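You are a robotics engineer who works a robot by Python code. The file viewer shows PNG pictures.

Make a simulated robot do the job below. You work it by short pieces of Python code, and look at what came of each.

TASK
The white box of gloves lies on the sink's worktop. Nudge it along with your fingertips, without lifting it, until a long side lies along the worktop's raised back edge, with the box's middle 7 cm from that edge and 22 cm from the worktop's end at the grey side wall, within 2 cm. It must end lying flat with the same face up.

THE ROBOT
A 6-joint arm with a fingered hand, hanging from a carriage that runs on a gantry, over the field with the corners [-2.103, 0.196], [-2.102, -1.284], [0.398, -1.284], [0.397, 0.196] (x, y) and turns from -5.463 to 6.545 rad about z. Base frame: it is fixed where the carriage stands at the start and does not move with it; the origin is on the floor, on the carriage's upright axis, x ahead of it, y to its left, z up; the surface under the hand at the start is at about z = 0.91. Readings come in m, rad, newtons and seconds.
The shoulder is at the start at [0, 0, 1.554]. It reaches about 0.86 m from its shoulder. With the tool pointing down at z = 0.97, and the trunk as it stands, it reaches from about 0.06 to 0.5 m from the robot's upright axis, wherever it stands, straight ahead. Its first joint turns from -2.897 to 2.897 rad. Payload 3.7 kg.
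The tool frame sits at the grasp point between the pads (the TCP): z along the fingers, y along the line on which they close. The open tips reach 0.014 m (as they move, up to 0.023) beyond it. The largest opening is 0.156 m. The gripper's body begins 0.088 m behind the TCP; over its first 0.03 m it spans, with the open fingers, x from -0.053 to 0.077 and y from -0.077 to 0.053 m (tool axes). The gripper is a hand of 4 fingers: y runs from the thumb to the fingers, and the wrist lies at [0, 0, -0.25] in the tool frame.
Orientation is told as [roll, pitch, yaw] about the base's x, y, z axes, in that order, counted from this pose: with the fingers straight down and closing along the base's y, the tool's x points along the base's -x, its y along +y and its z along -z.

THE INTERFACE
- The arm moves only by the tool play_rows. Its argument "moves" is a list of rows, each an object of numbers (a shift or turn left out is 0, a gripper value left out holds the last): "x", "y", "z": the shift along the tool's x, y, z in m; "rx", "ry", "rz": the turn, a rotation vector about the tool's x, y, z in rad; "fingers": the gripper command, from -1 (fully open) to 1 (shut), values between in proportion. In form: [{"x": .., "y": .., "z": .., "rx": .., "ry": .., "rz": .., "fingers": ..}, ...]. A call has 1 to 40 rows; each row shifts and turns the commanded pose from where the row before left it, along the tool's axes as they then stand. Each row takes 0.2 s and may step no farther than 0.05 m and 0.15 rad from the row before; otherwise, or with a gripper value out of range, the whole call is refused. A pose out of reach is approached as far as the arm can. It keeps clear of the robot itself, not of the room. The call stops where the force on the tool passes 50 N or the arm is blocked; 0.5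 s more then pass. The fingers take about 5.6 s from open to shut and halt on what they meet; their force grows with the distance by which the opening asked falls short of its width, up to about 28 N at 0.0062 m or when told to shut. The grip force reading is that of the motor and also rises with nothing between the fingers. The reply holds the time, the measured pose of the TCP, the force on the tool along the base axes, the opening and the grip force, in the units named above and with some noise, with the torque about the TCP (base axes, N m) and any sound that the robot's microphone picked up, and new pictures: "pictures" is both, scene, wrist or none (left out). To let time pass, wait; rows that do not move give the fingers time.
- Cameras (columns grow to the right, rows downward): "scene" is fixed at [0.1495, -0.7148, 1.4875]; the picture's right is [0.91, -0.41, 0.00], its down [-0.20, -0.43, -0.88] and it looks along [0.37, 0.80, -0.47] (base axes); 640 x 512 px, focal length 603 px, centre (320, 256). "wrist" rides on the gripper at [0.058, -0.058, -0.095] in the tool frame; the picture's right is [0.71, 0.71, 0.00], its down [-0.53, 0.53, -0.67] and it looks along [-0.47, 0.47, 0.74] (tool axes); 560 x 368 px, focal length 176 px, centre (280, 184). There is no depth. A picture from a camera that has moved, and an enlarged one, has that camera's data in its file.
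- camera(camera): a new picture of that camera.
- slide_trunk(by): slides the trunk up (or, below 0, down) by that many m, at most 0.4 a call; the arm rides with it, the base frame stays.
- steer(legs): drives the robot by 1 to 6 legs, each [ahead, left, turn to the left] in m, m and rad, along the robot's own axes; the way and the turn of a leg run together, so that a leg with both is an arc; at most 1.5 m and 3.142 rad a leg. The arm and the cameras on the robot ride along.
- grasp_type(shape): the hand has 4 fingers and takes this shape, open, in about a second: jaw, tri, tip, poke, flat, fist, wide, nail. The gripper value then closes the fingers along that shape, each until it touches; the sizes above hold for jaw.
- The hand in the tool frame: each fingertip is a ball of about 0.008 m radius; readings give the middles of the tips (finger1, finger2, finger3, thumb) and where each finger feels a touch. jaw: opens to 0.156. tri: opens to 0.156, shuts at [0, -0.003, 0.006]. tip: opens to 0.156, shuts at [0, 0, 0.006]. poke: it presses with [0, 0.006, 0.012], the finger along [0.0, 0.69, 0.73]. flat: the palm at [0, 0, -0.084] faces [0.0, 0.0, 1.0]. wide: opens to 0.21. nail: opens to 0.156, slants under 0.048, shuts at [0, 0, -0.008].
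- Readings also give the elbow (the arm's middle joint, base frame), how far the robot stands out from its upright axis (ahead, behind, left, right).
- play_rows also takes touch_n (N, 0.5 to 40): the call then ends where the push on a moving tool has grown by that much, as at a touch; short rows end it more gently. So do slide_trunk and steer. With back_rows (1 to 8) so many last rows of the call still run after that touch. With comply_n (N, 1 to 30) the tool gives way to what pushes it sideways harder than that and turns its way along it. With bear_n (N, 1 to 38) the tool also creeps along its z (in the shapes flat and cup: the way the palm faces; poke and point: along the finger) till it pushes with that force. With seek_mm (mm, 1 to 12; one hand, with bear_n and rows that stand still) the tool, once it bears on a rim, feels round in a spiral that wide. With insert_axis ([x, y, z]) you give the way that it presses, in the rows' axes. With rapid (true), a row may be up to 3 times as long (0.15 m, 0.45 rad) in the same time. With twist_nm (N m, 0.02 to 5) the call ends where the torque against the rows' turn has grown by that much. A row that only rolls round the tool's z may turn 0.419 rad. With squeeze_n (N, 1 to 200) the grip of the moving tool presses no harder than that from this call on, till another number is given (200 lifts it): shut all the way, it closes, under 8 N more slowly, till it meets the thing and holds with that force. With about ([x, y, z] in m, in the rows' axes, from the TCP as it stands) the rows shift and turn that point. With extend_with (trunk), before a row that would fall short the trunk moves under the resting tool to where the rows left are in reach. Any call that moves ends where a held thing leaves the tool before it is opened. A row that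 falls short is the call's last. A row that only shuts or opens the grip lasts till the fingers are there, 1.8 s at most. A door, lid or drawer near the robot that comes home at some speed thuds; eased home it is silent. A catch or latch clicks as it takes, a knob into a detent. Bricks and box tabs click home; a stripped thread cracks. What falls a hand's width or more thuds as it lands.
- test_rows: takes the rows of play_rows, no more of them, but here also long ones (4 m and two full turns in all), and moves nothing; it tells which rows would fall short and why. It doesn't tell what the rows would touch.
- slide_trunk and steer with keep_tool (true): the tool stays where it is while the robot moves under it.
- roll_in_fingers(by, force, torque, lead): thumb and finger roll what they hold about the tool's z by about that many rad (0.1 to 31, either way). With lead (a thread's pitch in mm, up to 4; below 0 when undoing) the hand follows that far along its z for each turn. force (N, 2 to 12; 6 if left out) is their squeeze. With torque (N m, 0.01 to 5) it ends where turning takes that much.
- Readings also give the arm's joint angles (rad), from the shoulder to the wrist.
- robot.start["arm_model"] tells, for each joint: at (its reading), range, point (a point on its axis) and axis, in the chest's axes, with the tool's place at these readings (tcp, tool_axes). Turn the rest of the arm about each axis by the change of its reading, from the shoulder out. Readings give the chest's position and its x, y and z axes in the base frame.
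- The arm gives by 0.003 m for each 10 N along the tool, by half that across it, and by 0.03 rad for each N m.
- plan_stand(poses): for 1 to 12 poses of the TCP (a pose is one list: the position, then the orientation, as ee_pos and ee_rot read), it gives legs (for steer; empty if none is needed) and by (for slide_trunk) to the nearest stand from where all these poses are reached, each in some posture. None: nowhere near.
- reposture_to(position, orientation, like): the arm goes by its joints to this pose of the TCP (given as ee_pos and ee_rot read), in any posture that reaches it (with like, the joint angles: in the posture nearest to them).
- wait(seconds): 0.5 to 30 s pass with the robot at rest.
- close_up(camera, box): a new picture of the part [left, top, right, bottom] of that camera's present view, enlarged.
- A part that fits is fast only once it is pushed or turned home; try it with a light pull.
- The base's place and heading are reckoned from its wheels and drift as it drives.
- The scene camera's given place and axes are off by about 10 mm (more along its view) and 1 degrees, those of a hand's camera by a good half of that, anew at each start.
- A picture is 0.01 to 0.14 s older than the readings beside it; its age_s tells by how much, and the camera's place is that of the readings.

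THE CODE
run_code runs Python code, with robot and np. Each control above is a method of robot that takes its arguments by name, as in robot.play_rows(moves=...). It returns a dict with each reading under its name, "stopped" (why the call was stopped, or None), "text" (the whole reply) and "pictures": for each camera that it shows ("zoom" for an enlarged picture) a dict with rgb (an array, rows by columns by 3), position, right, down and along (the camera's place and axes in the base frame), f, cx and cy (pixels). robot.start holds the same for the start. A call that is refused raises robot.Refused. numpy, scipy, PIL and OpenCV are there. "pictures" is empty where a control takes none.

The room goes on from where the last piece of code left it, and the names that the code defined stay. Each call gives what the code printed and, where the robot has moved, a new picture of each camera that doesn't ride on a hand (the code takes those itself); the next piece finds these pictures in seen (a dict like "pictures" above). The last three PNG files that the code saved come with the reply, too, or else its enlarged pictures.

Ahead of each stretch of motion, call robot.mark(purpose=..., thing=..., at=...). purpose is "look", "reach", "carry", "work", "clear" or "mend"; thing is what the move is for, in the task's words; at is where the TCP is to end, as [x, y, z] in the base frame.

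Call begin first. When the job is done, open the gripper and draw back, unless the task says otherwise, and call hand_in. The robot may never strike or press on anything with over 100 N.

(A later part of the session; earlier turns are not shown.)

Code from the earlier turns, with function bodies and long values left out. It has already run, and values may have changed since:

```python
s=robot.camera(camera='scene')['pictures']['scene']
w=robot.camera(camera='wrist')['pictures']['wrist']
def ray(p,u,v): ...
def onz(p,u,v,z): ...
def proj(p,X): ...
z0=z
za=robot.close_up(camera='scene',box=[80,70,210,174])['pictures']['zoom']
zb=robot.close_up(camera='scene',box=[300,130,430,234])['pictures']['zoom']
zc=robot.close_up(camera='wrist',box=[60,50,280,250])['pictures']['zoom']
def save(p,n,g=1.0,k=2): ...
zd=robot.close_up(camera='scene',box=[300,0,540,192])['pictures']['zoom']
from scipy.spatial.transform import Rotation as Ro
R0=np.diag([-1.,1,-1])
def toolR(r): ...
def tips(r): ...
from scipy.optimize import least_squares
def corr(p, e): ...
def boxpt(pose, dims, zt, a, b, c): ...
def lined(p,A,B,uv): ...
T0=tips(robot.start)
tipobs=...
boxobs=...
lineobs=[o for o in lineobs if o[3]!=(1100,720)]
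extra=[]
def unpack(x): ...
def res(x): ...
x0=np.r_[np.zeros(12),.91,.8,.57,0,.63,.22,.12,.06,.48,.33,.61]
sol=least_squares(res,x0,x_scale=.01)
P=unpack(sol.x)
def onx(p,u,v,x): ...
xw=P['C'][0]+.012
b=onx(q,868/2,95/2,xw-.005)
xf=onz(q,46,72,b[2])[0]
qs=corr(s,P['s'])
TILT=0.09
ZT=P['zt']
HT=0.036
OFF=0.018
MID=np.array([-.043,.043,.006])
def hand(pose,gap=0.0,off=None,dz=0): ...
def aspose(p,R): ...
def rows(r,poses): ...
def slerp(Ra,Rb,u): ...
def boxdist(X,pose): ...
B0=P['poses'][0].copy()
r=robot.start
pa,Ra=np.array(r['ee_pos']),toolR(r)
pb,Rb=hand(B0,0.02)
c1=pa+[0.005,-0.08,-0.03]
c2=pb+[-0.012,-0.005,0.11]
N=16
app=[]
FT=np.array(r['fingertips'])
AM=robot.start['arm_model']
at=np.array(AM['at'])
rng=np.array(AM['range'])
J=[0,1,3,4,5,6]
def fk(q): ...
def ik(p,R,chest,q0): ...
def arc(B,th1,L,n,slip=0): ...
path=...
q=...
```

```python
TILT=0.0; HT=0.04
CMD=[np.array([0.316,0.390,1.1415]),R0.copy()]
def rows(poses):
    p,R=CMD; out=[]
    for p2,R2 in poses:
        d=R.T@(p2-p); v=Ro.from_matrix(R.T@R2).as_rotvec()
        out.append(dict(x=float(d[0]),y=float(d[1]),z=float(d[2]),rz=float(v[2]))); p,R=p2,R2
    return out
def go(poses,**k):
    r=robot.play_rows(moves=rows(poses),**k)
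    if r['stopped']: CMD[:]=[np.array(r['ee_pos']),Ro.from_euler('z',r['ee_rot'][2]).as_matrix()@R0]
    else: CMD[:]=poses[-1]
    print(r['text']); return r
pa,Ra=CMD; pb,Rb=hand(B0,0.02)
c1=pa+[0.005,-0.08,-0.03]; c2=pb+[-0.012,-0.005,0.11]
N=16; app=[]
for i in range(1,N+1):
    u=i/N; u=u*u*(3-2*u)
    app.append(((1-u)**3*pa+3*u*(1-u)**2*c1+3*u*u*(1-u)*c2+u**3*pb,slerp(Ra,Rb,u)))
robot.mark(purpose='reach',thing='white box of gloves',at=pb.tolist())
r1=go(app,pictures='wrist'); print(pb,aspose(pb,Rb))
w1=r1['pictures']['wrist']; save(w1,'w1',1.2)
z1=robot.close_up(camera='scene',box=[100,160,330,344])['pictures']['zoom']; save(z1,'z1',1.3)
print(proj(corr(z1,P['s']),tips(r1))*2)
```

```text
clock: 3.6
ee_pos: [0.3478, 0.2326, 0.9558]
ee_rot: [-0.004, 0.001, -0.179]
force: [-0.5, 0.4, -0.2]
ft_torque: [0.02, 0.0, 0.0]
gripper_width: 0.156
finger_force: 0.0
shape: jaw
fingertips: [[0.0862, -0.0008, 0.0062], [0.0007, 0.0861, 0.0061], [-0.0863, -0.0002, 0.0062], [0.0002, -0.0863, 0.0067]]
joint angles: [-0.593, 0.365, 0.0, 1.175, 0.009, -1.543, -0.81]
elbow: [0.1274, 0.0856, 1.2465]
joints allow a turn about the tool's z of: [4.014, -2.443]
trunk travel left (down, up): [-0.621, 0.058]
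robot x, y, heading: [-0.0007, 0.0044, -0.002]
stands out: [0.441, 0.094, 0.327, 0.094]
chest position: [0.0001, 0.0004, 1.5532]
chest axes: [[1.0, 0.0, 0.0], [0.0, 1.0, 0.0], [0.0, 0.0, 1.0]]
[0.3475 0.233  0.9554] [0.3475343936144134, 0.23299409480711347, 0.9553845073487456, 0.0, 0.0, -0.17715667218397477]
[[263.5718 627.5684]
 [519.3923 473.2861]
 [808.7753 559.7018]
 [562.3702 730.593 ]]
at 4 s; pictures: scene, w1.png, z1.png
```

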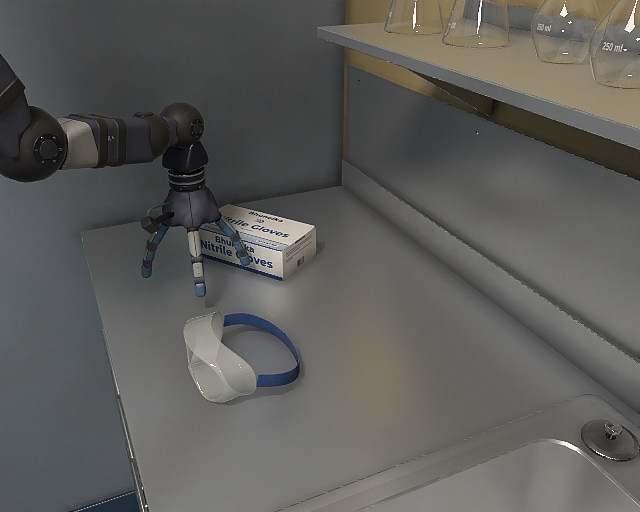

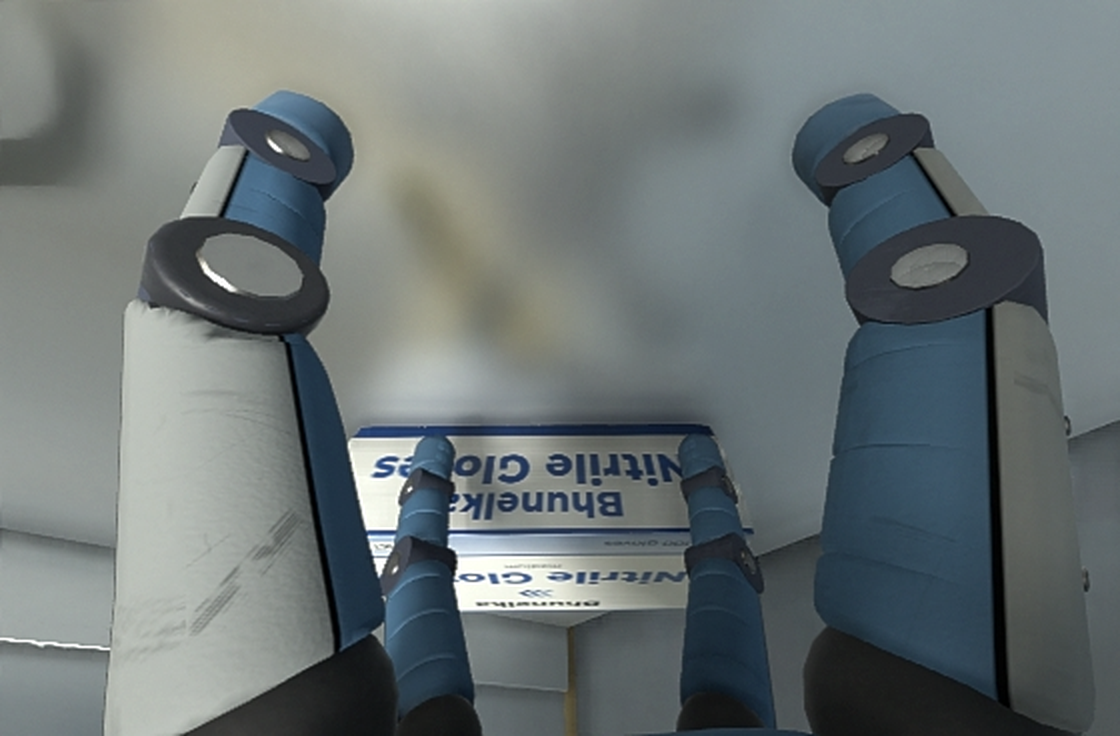

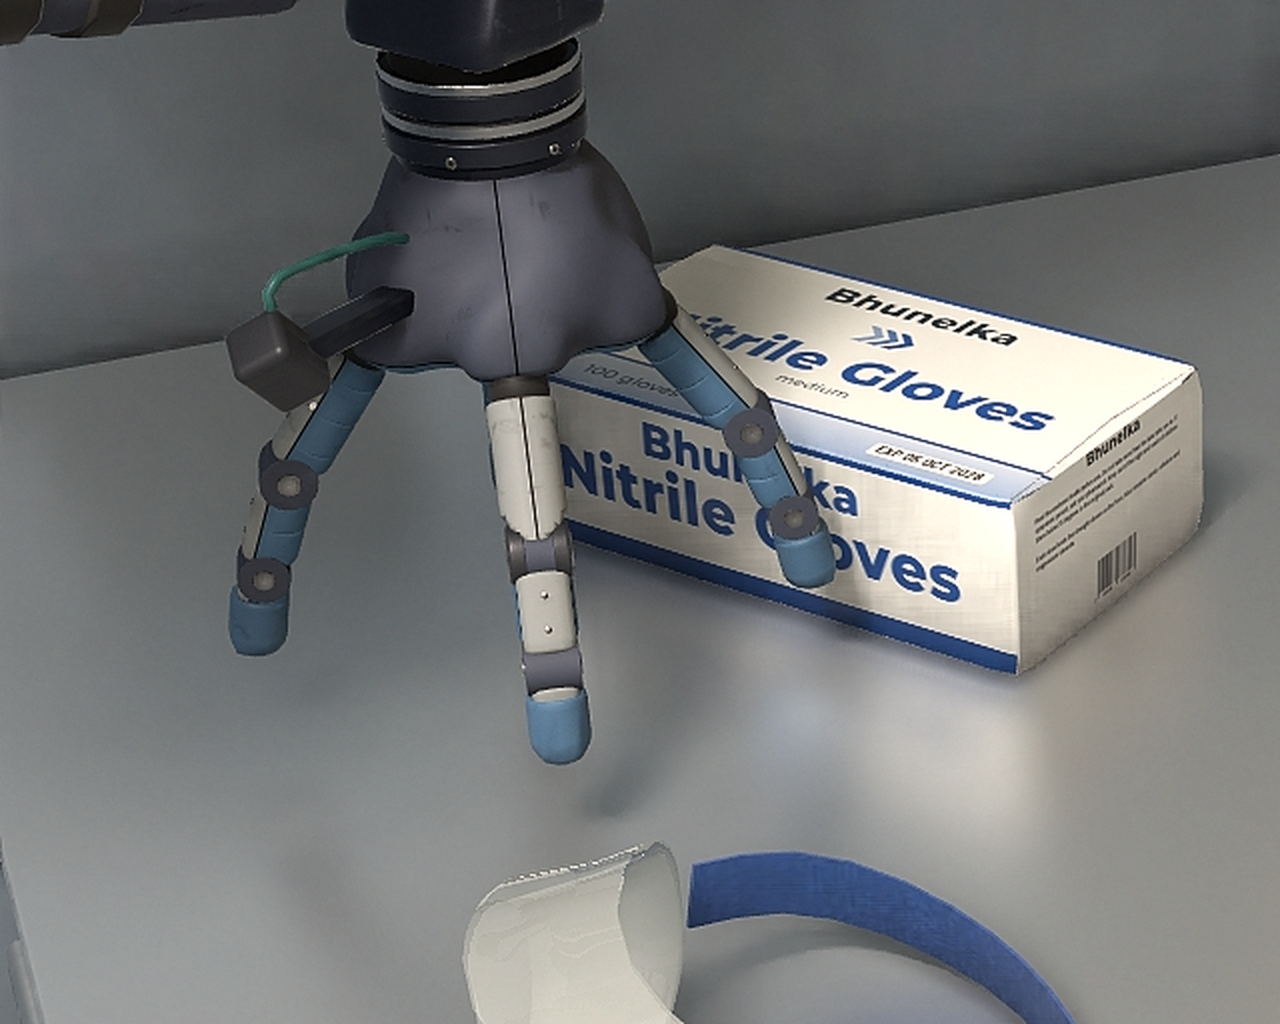

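```python
T1=tips(r1)
tipobs+=[('s',z1,T1[0],(257,630)),('s',z1,T1[2],(806,562)),('s',z1,T1[3],(559,736))]
boxobs+=[(0,'w',w1,(-1,-1,0),(360,426)),(0,'w',w1,(1,-1,0),(709,424)),(0,'w',w1,(1,-1,1),(753,533))]
lineobs+=[('end','w',w1,(757,557)),('end','w',w1,(816,536)),('end','w',w1,(1118,423)),('back','w',w1,(0,528)),('back','w',w1,(112,548)),('back','w',w1,(566,627)),('end','w',w1,(570,627))]
sol=least_squares(res,sol.x,x_scale=.01); P=unpack(sol.x); print(P); print(np.round(sol.fun,1))
robot.mark(purpose='reach',thing='white box of gloves',at=pb.tolist())
r2=robot.steer(legs=[[0.225,0.125,0.0]],keep_tool=True); print(r2['text'])
z2=robot.close_up(camera='scene',box=[100,160,330,344])['pictures']['zoom']; save(z2,'z2',1.3)
w2=robot.camera(camera='wrist')['pictures']['wrist']; save(w2,'w2',1.2)
print(proj(corr(z2,P['s']),tips(r2))*2)
```

```text
{'s': array([ 0.0037,  0.0031,  0.0128, -0.0056,  0.0026,  0.0033]), 'w': array([-0.0033,  0.0012,  0.0094,  0.0044,  0.0058,  0.0064]), 'zt': np.float64(0.9081999657566026), 'C': array([0.799 , 0.5597]), 'ang': np.float64(-0.004074534733511242), 'depth': np.float64(0.6230844374372652), 'dims': array([0.2099, 0.1171, 0.0649]), 'poses': array([[0.4794, 0.3047, 0.6077]])}
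[ 0.5  0.4  1.1 -0.5  0.2  0.3 -0.8  0.3  1.6  0.6  0.8  0.9 -0.4  0.3
 -0.1 -0.8  0.3 -0.6  0.1 -0.4  0.4  1.3 -1.  -0.9 -0.3  1.3 -0.2  0.7
 -0.1  0.6 -0.9 -0.5 -0.7 -1.  -0.1  0.8  0.6  0.3  0.5  0.4  1.1 -0.7
  0.7  0.  -0.7  0.   0.7  0.9 -0.7  0.9 -0.1  0.9 -1.4 -1.4  1.1 -1.1
  0.6  0.2  0.7  0.5  0.  -0.1 -1.2 -1.1 -0.1  0.7 -0.3 -0.   0.  -0.1
  0.4  0.3  0.1 -0.  -0.  -0.7 -0.5 -0.2  0.3  1.   0.8  0.6  0.4  0.2
  0.2]
clock: 9.6
ee_pos: [0.347, 0.2316, 0.9549]
ee_rot: [-0.002, 0.001, -0.177]
force: [-0.1, 0.0, -0.5]
ft_torque: [0.03, -0.03, 0.01]
gripper_width: 0.156
finger_force: 0.1
shape: jaw
fingertips: [[0.0862, -0.0008, 0.0062], [0.0007, 0.0861, 0.0061], [-0.0863, -0.0002, 0.0062], [0.0002, -0.0863, 0.0067]]
joint angles: [-0.731, -0.41, 0.0, 2.028, 0.019, -1.62, -0.681]
elbow: [0.1486, 0.0547, 1.2299]
trunk travel left (down, up): [-0.621, 0.058]
robot x, y, heading: [0.2246, 0.1253, -0.001]
stands out: [0.292, 0.146, 0.203, 0.138]
chest position: [0.2257, 0.1232, 1.5544]
chest axes: [[1.0, 0.0008, 0.0], [-0.0008, 1.0, 0.0], [0.0, 0.0, 1.0]]
[[259.854  634.2004]
 [516.3775 478.3565]
 [807.093  565.6589]
 [560.1759 738.2955]]
at 10 s; pictures: scene, z2.png, w2.png
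```

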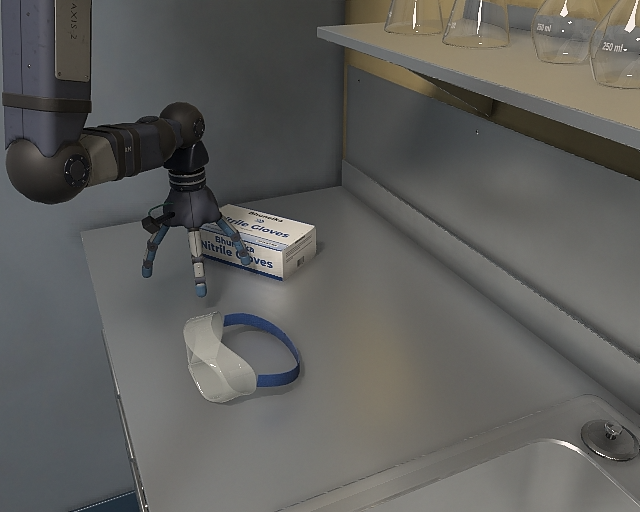

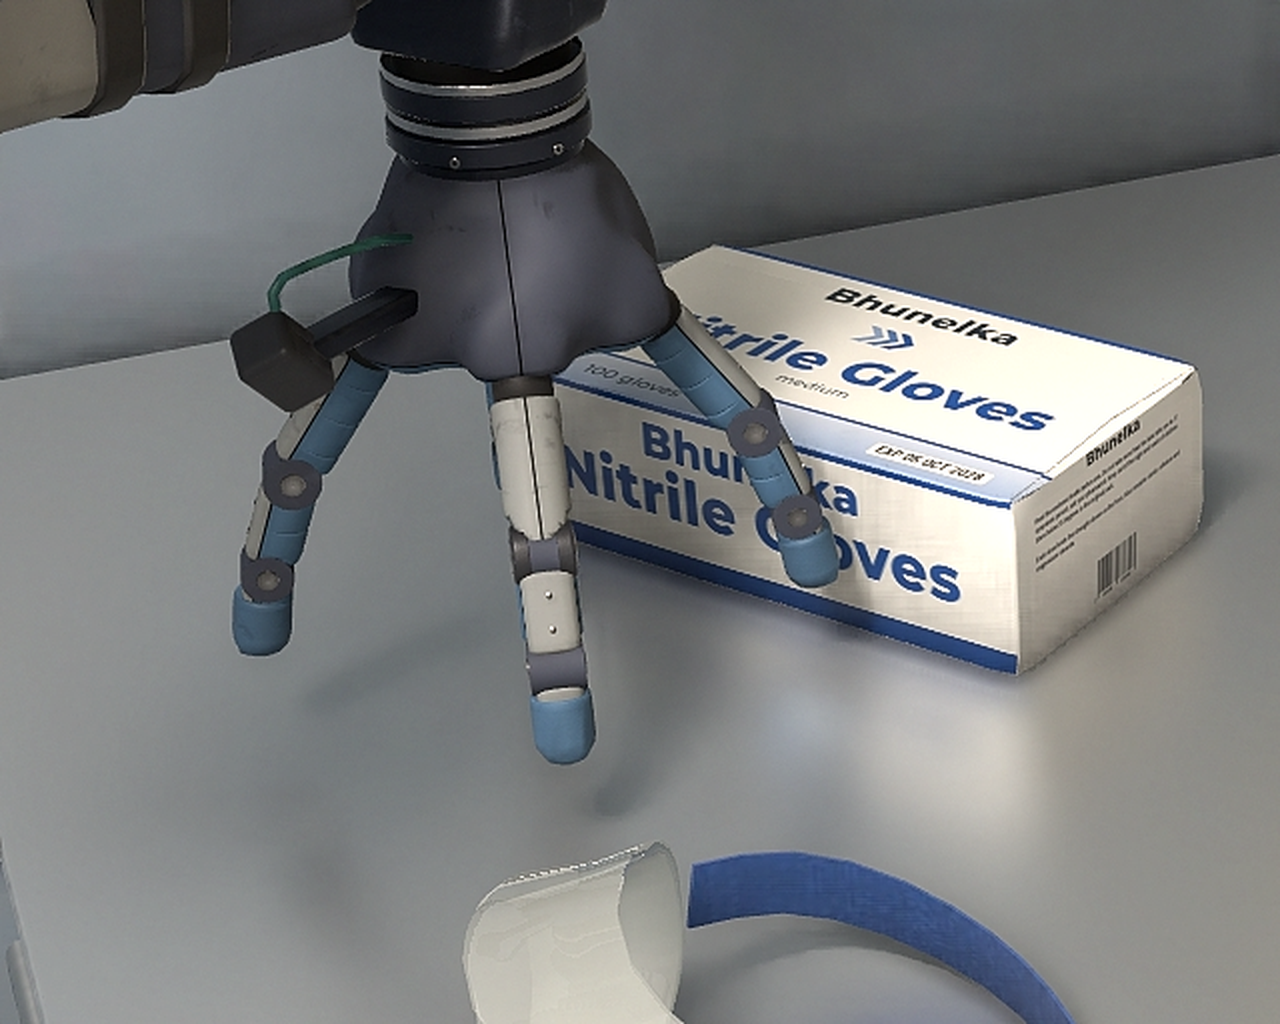

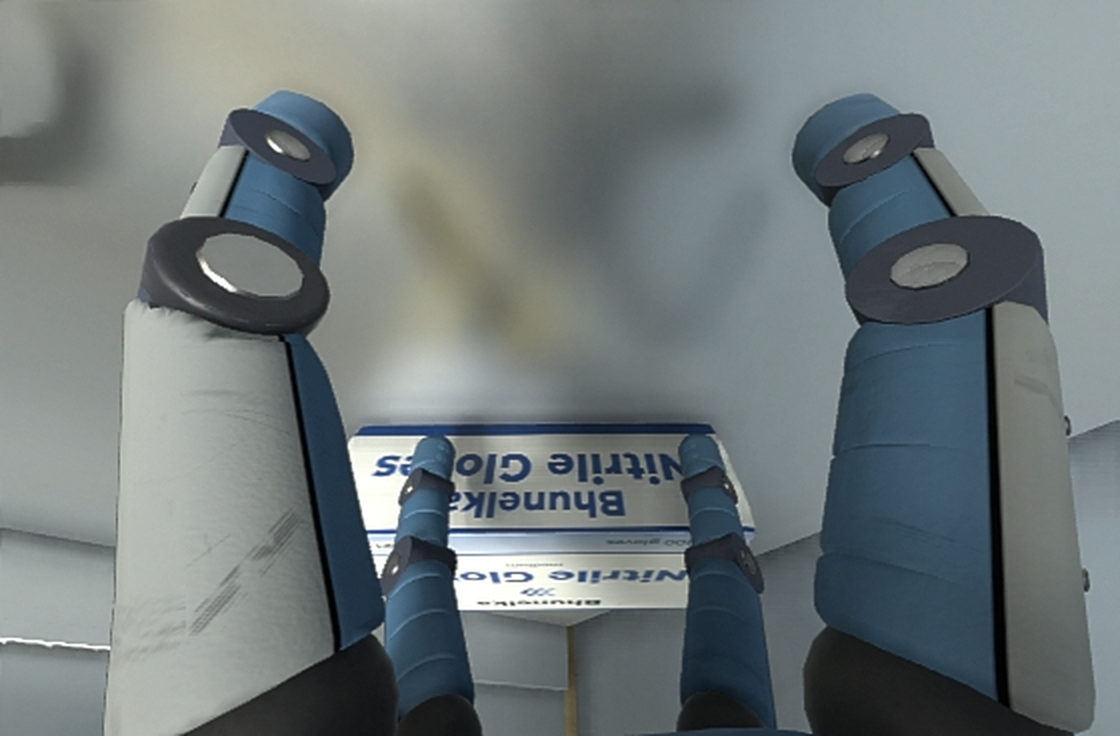

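```python
B0=P['poses'][0].copy(); OFF=0.016
CMD[0]=np.array([0.3472,0.2318,0.9552])
ANG=-0.003
seq=[hand(B0,g) for g in (0.016,0.010,0.005,0.0)]+[hand(b) for b in arc(B0,ANG,0.125,20)]
t=robot.test_rows(moves=rows(seq)); print(t['text'])
if 'every row' in t['text']:
    robot.mark(purpose='work',thing='white box of gloves',at=seq[-1][0].tolist())
    r3=go(seq,pictures='wrist',touch_n=15); print(seq[-1][0],arc(B0,ANG,0.125,20)[-1])
    w3=r3['pictures']['wrist']; save(w3,'w3',1.2)
    z3=robot.close_up(camera='scene',box=[220,160,400,304])['pictures']['zoom']; save(z3,'z3',1.3)
```

```text
every row is in reach
fingertips at the last pose, as now bent (base frame): [[0.409, 0.419, 0.95], [0.53, 0.419, 0.949], [0.53, 0.298, 0.949], [0.408, 0.298, 0.95]]
clock: 17.0
ee_pos: [0.4683, 0.3577, 0.9559]
ee_rot: [-0.003, 0.0, -0.787]
force: [-1.4, -0.4, 0.2]
ft_torque: [0.04, -0.01, 0.04]
gripper_width: 0.1559
finger_force: 0.0
shape: jaw
fingertips: [[0.0862, -0.0008, 0.0062], [0.0007, 0.0859, 0.0066], [-0.0863, -0.0002, 0.0062], [0.0002, -0.0863, 0.0067]]
touch: [-, [-0.0045, 0.0934, 0.0043], [-0.0932, 0.0046, 0.0039], -]
joint angles: [-0.766, 0.106, 0.0, 1.541, 0.005, -1.651, -0.019]
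elbow: [0.2791, 0.173, 1.2217]
joints allow a turn about the tool's z of: [3.142, -2.967]
trunk travel left (down, up): [-0.621, 0.058]
robot x, y, heading: [0.2246, 0.1253, -0.001]
stands out: [0.316, 0.094, 0.307, 0.094]
chest position: [0.2256, 0.1233, 1.5544]
chest axes: [[1.0, 0.0008, -0.0002], [-0.0008, 1.0, 0.0001], [0.0002, -0.0001, 1.0]]
[0.4696 0.3578 0.9554] (np.float64(0.5969212798235592), np.float64(0.34139238321510756), np.float64(-0.003000000000000093))
at 17 s; pictures: scene, w3.png, z3.png
```

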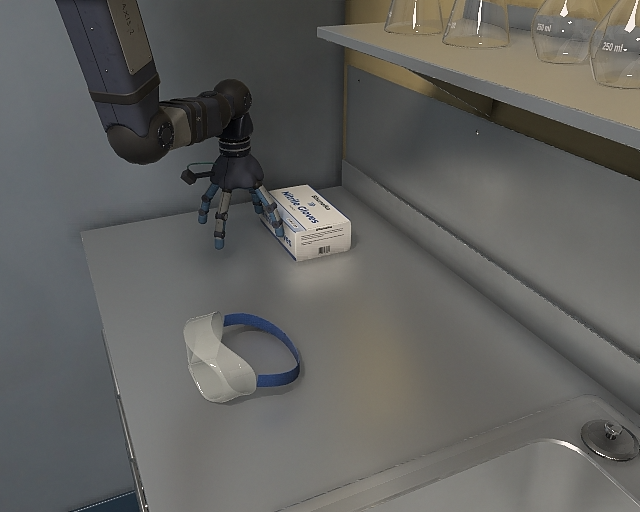

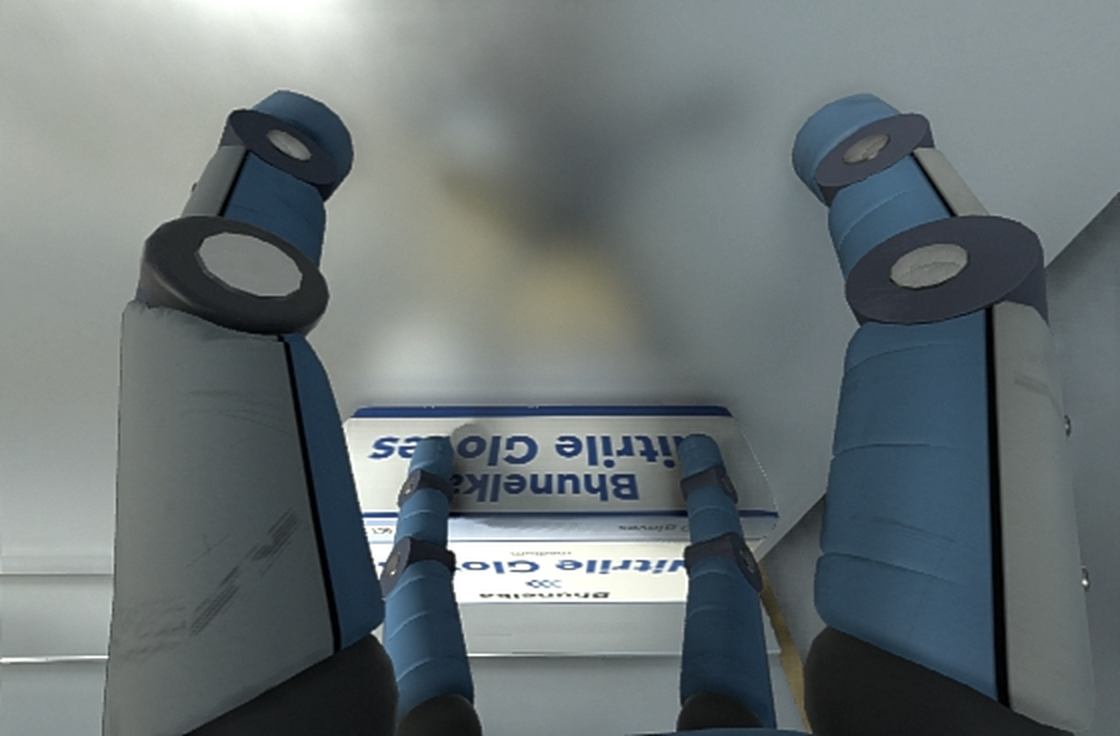

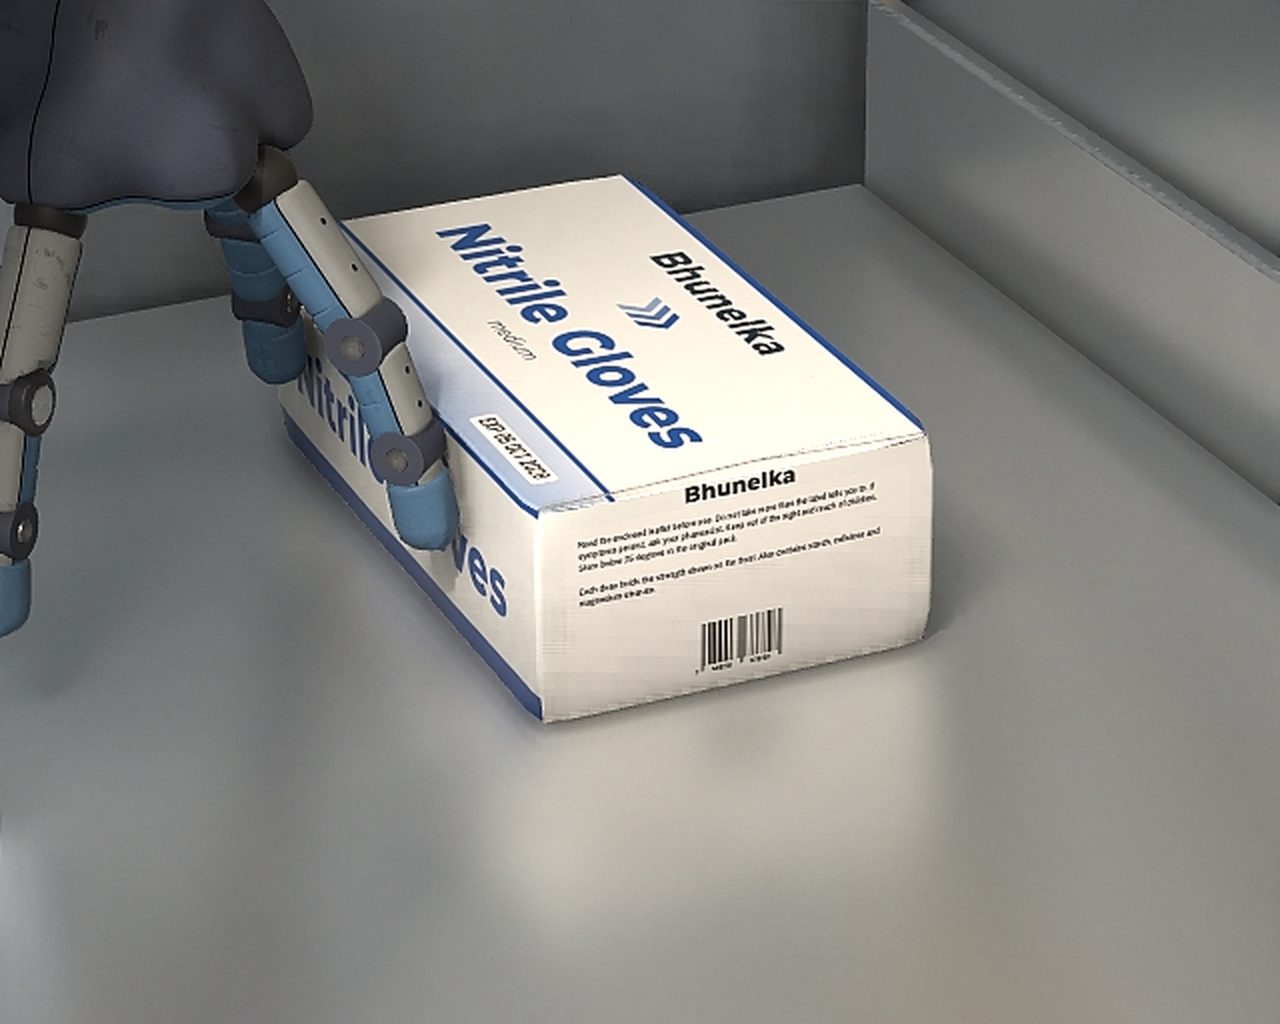

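```python
T3=tips(r3)
tipobs+=[('s',z3,T3[1],(277,355)),('s',z3,T3[2],(426,518))]
boxobs+=[(1,'s',z3,(-1,-1,1),(539,512)),(1,'s',z3,(-1,1,1),(925,432)),(1,'s',z3,(1,1,1),(627,174)),(1,'s',z3,(-1,-1,0),(543,723)),(1,'s',z3,(-1,1,0),(922,638)),(1,'s',z3,(1,-1,0),(285,430)),
 (1,'w',w3,(-1,-1,0),(359,406)),(1,'w',w3,(1,-1,0),(727,406)),(1,'w',w3,(1,-1,1),(779,515))]
lineobs+=[('end','w',w3,(1119,193)),('end','w',w3,(1047,266)),('end','w',w3,(824,494)),('end','w',w3,(765,555)),('back','w',w3,(0,574)),('back','w',w3,(110,574)),('back','s',z3,(1278,506)),('back','s',z3,(865,185)),('end','s',z3,(860,184)),('end','s',z3,(70,322))]
sol=least_squares(res,np.r_[sol.x,.597,.341,0],x_scale=.01); P=unpack(sol.x); print(P); print(np.round(sol.fun,1))
def report(i):
    a=P['ang']; d=P['C']-P['poses'][i][:2]
    print('from back',d@[np.cos(a),np.sin(a)],'from end',d@[-np.sin(a),np.cos(a)],'angle deg',np.degrees(P['poses'][i][2]-a))
report(1); print(T3)
```

```text
{'s': array([ 0.0033,  0.0046,  0.0129, -0.0046,  0.0025,  0.0048]), 'w': array([-0.0036,  0.0001,  0.0077,  0.004 ,  0.0041,  0.0074]), 'zt': np.float64(0.9096923623428416), 'C': array([0.7965, 0.5572]), 'ang': np.float64(-0.004626531791182159), 'depth': np.float64(0.6209090760687251), 'dims': array([0.2097, 0.116 , 0.0645]), 'poses': array([[ 0.4778,  0.3024,  0.6061],
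       [ 0.6009,  0.3455, -0.0107]])}
[ 0.5  0.7  1.1 -0.4  0.2  0.4 -0.9  0.   1.3  0.6  0.6  1.1 -0.1  0.5
  0.  -0.6  0.5 -0.5  0.1 -0.2  0.3  1.2 -0.4  0.4  0.4  1.7 -0.2  1.1
 -0.3  1.1 -1.1 -1.4  0.8 -1.2  0.4 -0.9 -0.8 -1.3 -0.3  0.3  0.7 -0.5
  0.7  0.1  0.9 -0.9  0.4 -0.4 -0.6 -0.2  0.7  0.8 -1.3  0.4 -0.   0.7
 -1.3 -2.3  2.  -0.9  1.5  0.2  1.8 -0.3 -0.3  1.1  0.6  0.5  0.5  0.1
  0.2  0.5  0.9  1.3 -0.9  1.2 -0.7 -0.7 -1.3  0.3 -1.2  0.3 -0.3 -0.1
 -1.1 -1.2 -0.3  0.7 -0.4 -0.   0.   0.1  0.4  0.   0.  -0.1 -0.1 -0.9
 -0.7 -0.3 -0.2  0.4  0.2  0.8  0.6  0.3 -0.1  0.6  0.4  0.1  0.2 -0.6
 -1.1  0.9 -0.1 -0.3 -0.1]
from back 0.19459278884516823 from end 0.21252605620198783 angle deg -0.3484402165003384
[[0.4069 0.4182 0.9497]
 [0.5286 0.4188 0.949 ]
 [0.5291 0.2964 0.9497]
 [0.407  0.2969 0.9495]]
at 17 s; pictures: none, as the robot has not moved
```

```python
p0,Rc=CMD; d=np.array([0.125,-0.008,0]); Rn=Ro.from_euler('z',0.003).as_matrix()@Rc
us=np.r_[np.linspace(0,.95,20)[1:],.98,1.0]
seq=[(p0+d*u,slerp(Rc,Rn,u)) for u in us]
t=robot.test_rows(moves=rows(seq)); print(t['text'])
if 'every row' in t['text']:
    robot.mark(purpose='work',thing='white box of gloves',at=seq[-1][0].tolist())
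    r4=go(seq,pictures='wrist',touch_n=8); print(seq[-1][0])
    w4=r4['pictures']['wrist']; save(w4,'w4',1.2)
    z4=robot.close_up(camera='scene',box=[265,150,425,278])['pictures']['zoom']; save(z4,'z4',1.3)
```

```text
every row is in reach
fingertips at the last pose, as now bent (base frame): [[0.533, 0.411, 0.949], [0.655, 0.411, 0.948], [0.655, 0.289, 0.949], [0.533, 0.289, 0.949]]
clock: 22.5
ee_pos: [0.5931, 0.3513, 0.9567]
ee_rot: [-0.001, 0.0, -0.787]
force: [-1.6, 1.4, -0.1]
ft_torque: [0.02, -0.03, 0.01]
gripper_width: 0.1556
finger_force: 0.0
shape: jaw
fingertips: [[0.0862, -0.0008, 0.0062], [0.0, 0.086, 0.0062], [-0.0863, -0.0002, 0.0062], [0.0002, -0.0863, 0.0067]]
touch: [-, [-0.005, 0.0939, 0.0044], [-0.0932, 0.0051, 0.0034], -]
joint angles: [-0.55, 0.417, 0.0, 1.089, -0.002, -1.51, -0.23]
elbow: [0.3698, 0.2126, 1.2578]
joints allow a turn about the tool's z of: [3.316, -2.793]
trunk travel left (down, up): [-0.621, 0.058]
robot x, y, heading: [0.2246, 0.1253, -0.001]
stands out: [0.441, 0.094, 0.299, 0.094]
chest position: [0.2256, 0.1232, 1.5544]
chest axes: [[1.0, 0.0008, -0.0001], [-0.0008, 1.0, 0.0], [0.0001, 0.0, 1.0]]
[0.5946 0.3498 0.9554]
at 23 s; pictures: scene, w4.png, z4.png
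```

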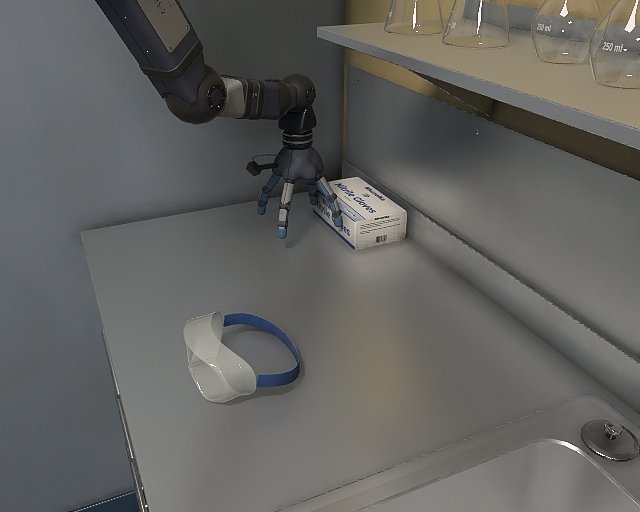

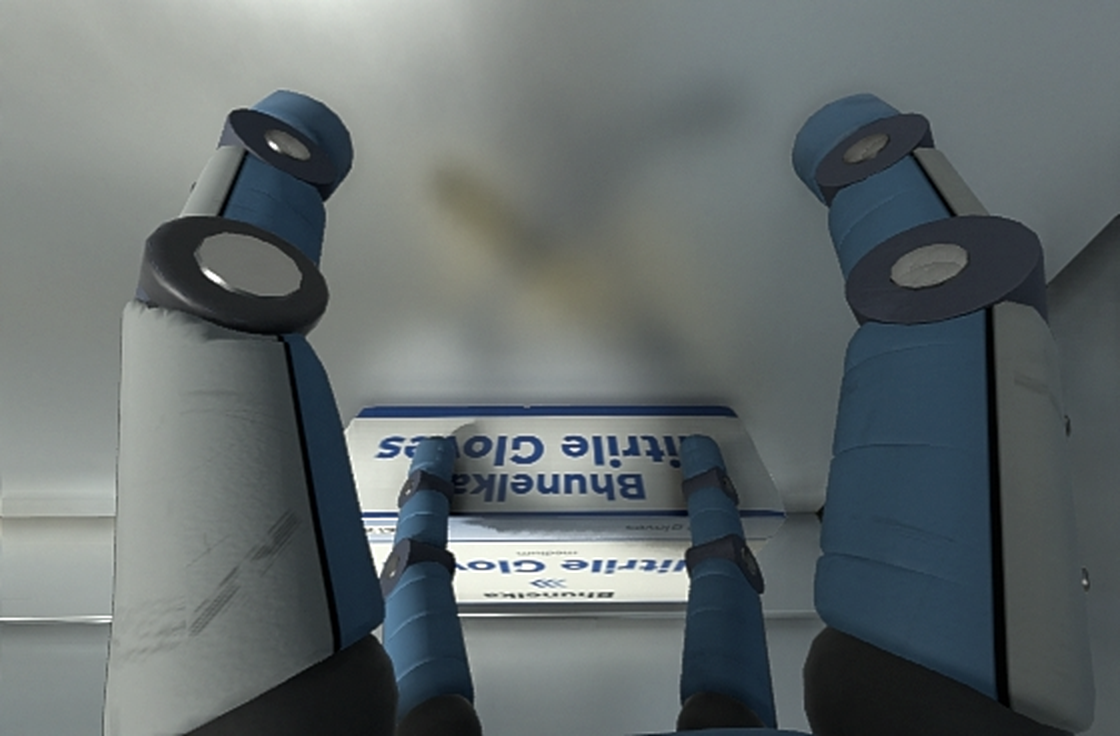

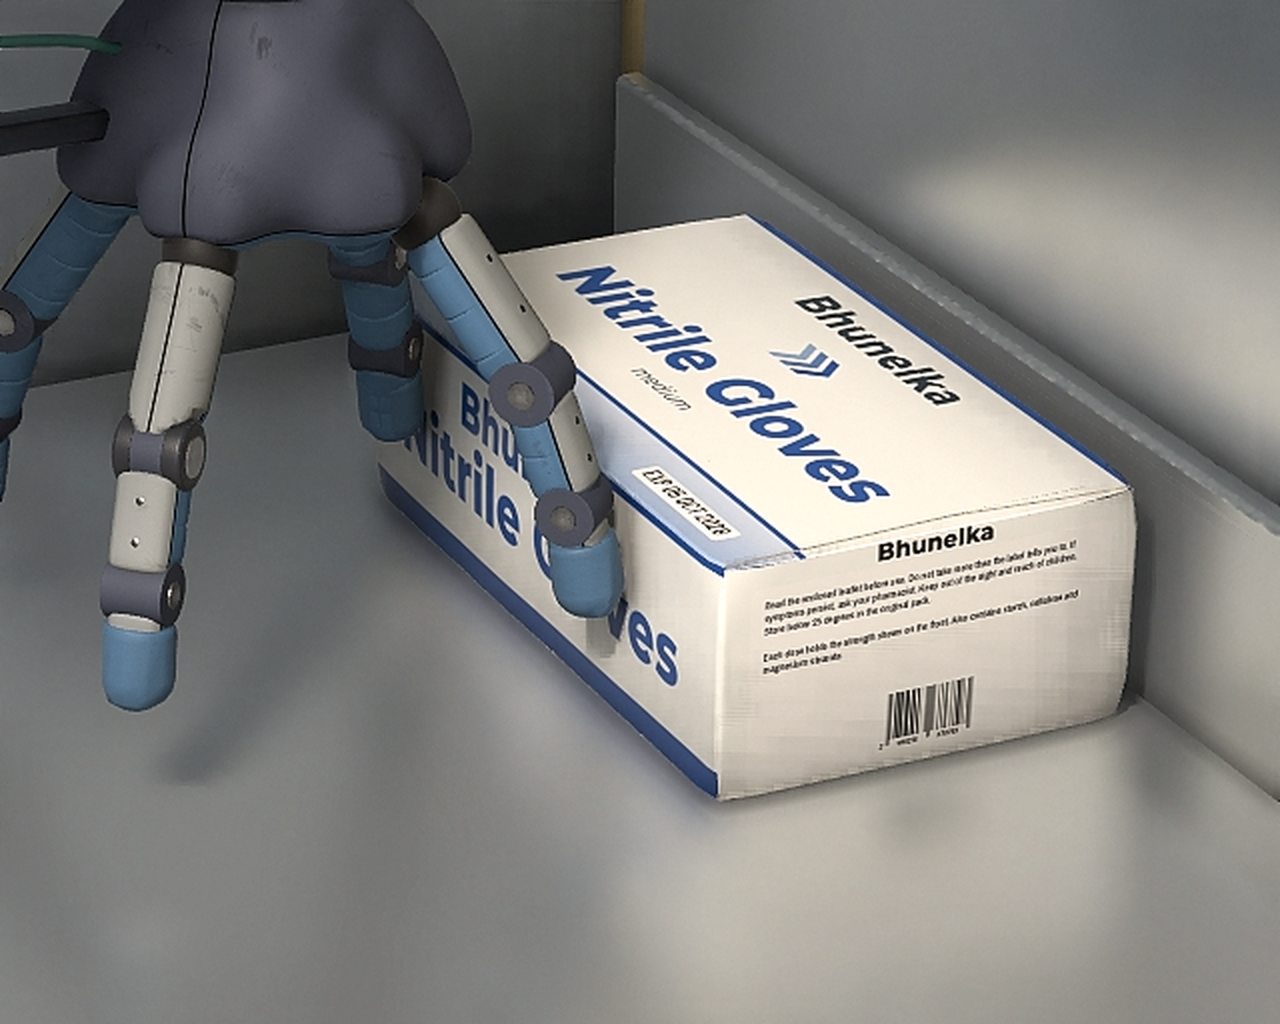

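```python
T4=tips(r4)
tipobs+=[('s',z4,T4[1],(392,411)),('s',z4,T4[2],(588,583)),('s',z4,T4[3],(138,676))]
boxobs+=[(2,'s',z4,(-1,-1,1),(724,571)),(2,'s',z4,(-1,1,1),(1130,486)),(2,'s',z4,(1,1,1),(752,214)),(2,'s',z4,(-1,-1,0),(718,800)),(2,'s',z4,(-1,1,0),(1118,712)),(2,'s',z4,(1,-1,0),(383,489)),
 (2,'w',w4,(-1,-1,0),(365,406)),(2,'w',w4,(1,-1,0),(733,406)),(2,'w',w4,(1,-1,1),(787,514))]
lineobs+=[('end','w',w4,(1119,216)),('end','w',w4,(1047,287)),('end','w',w4,(816,512)),('back','w',w4,(0,517)),('back','w',w4,(113,516)),('back','w',w4,(810,512)),('back','s',z4,(1278,800)),('back','s',z4,(1142,696))]
sol=least_squares(res,np.r_[sol.x,.725,.34,0],x_scale=.01); P=unpack(sol.x); print(P); print(np.abs(sol.fun).max())
report(2)
```

```text
{'s': array([ 0.006 ,  0.0049,  0.0171, -0.0039, -0.0007,  0.0041]), 'w': array([-0.0037,  0.0004,  0.0078,  0.0043,  0.0066,  0.0057]), 'zt': np.float64(0.9099521052120981), 'C': array([0.7942, 0.5587]), 'ang': np.float64(-0.001886391708302809), 'depth': np.float64(0.618902263739281), 'dims': array([0.2094, 0.1159, 0.0642]), 'poses': array([[ 0.4776,  0.3033,  0.6079],
       [ 0.6005,  0.3462, -0.0104],
       [ 0.7237,  0.3421, -0.0057]])}
2.256475950665912
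from back 0.07007587369618727 from end 0.21671023917204926 angle deg -0.21841752592664604
at 23 s; pictures: none, as the robot has not moved
```

```python
p0,Rc=CMD; c=p0+[-0.09,0,0]; pe=p0+[-0.13,-0.01,0.09]
seq=[]
for i in range(1,10):
    u=i/9; u=u*u*(3-2*u); seq.append(((1-u)**2*p0+2*u*(1-u)*c+u*u*pe,Rc))
t=robot.test_rows(moves=rows(seq)); print(t['text'])
if 'every row' in t['text']:
    robot.mark(purpose='clear',thing='white box of gloves',at=pe.tolist())
    r5=go(seq,pictures='wrist')
    w5=r5['pictures']['wrist']; save(w5,'w5',1.2)
    z5=robot.close_up(camera='scene',box=[265,150,425,278])['pictures']['zoom']; save(z5,'z5',1.3)
```

```text
every row is in reach
fingertips at the last pose, as now bent (base frame): [[0.403, 0.401, 1.04], [0.525, 0.401, 1.039], [0.525, 0.279, 1.039], [0.403, 0.279, 1.04]]
clock: 24.7
ee_pos: [0.464, 0.3399, 1.0457]
ee_rot: [-0.001, 0.001, -0.787]
force: [0.0, -0.6, -0.4]
ft_torque: [0.0, 0.0, -0.01]
gripper_width: 0.1556
finger_force: 0.1
shape: jaw
fingertips: [[0.0862, -0.0008, 0.0062], [0.0, 0.086, 0.0062], [-0.0863, -0.0002, 0.0062], [0.0002, -0.0863, 0.0067]]
joint angles: [-0.737, 0.089, 0.0, 1.904, 0.0, -1.993, -0.045]
elbow: [0.2755, 0.1676, 1.219]
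joints allow a turn about the tool's z of: [2.967, -2.967]
trunk travel left (down, up): [-0.621, 0.058]
robot x, y, heading: [0.2246, 0.1253, -0.001]
stands out: [0.312, 0.094, 0.289, 0.094]
chest position: [0.2257, 0.1232, 1.5544]
chest axes: [[1.0, 0.0008, 0.0], [-0.0008, 1.0, 0.0], [0.0, 0.0, 1.0]]
at 25 s; pictures: scene, w5.png, z5.png
```

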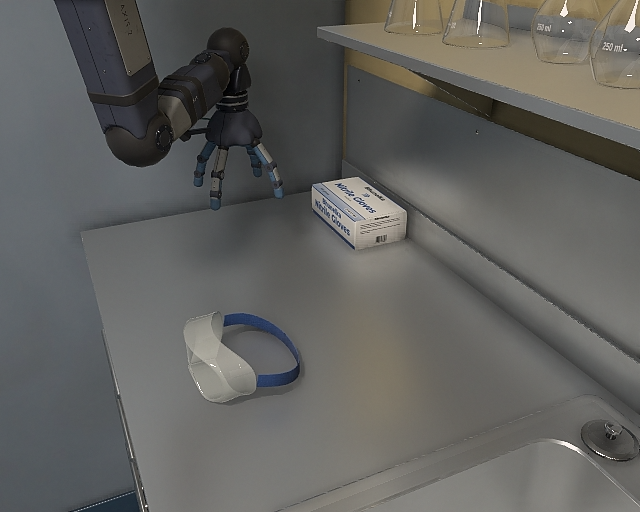

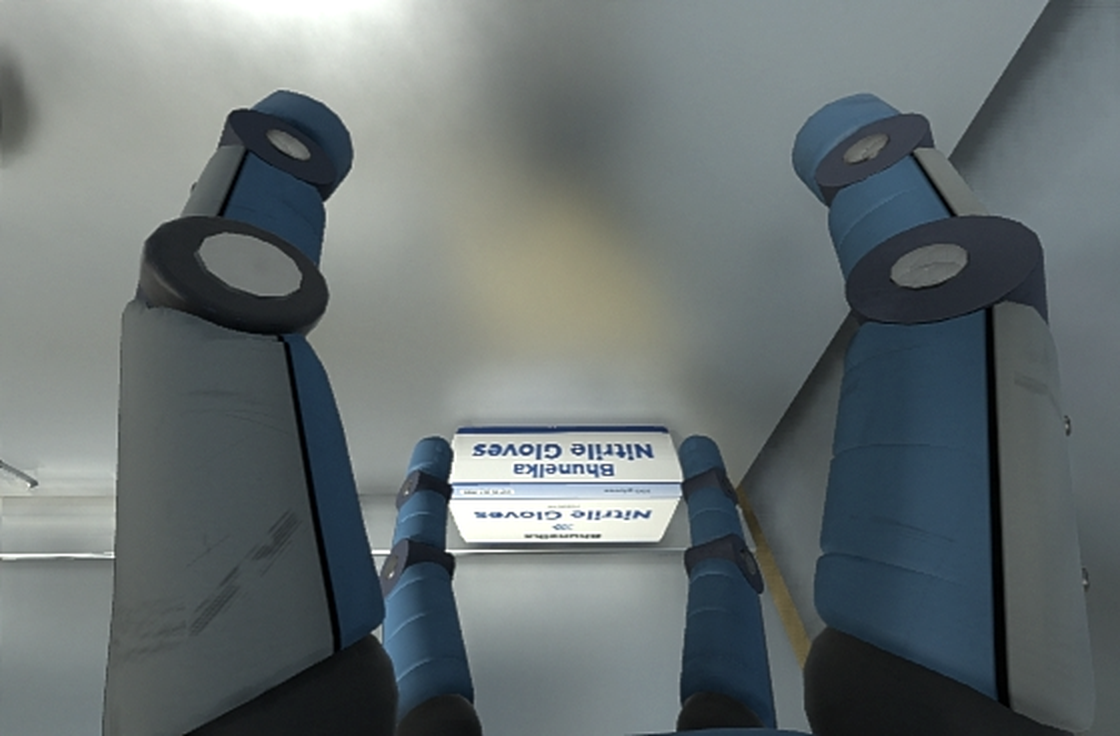

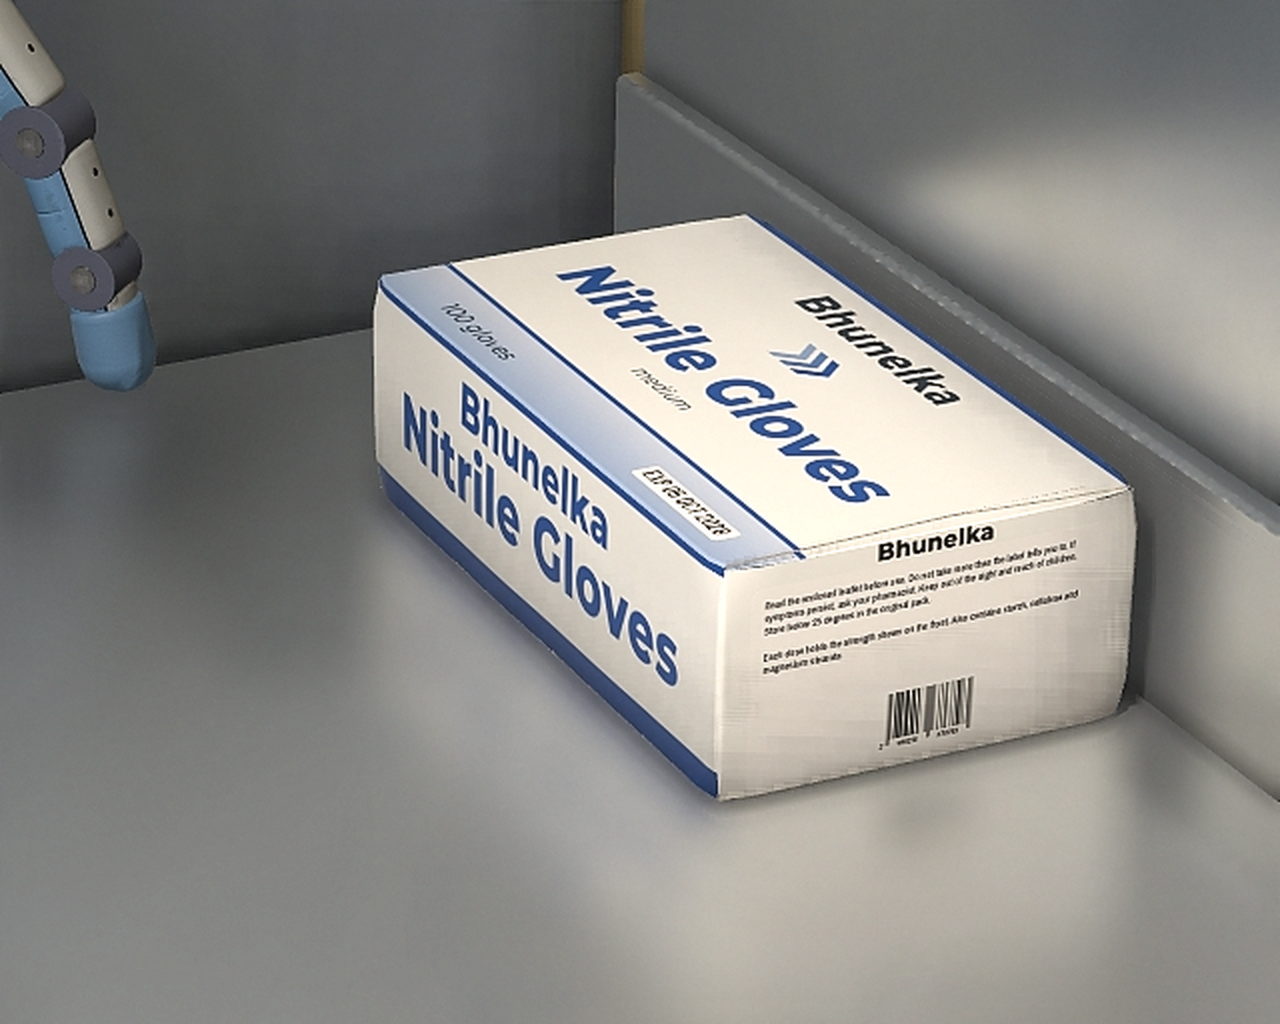

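Request:
hand_in()

```text
Handed in.
```

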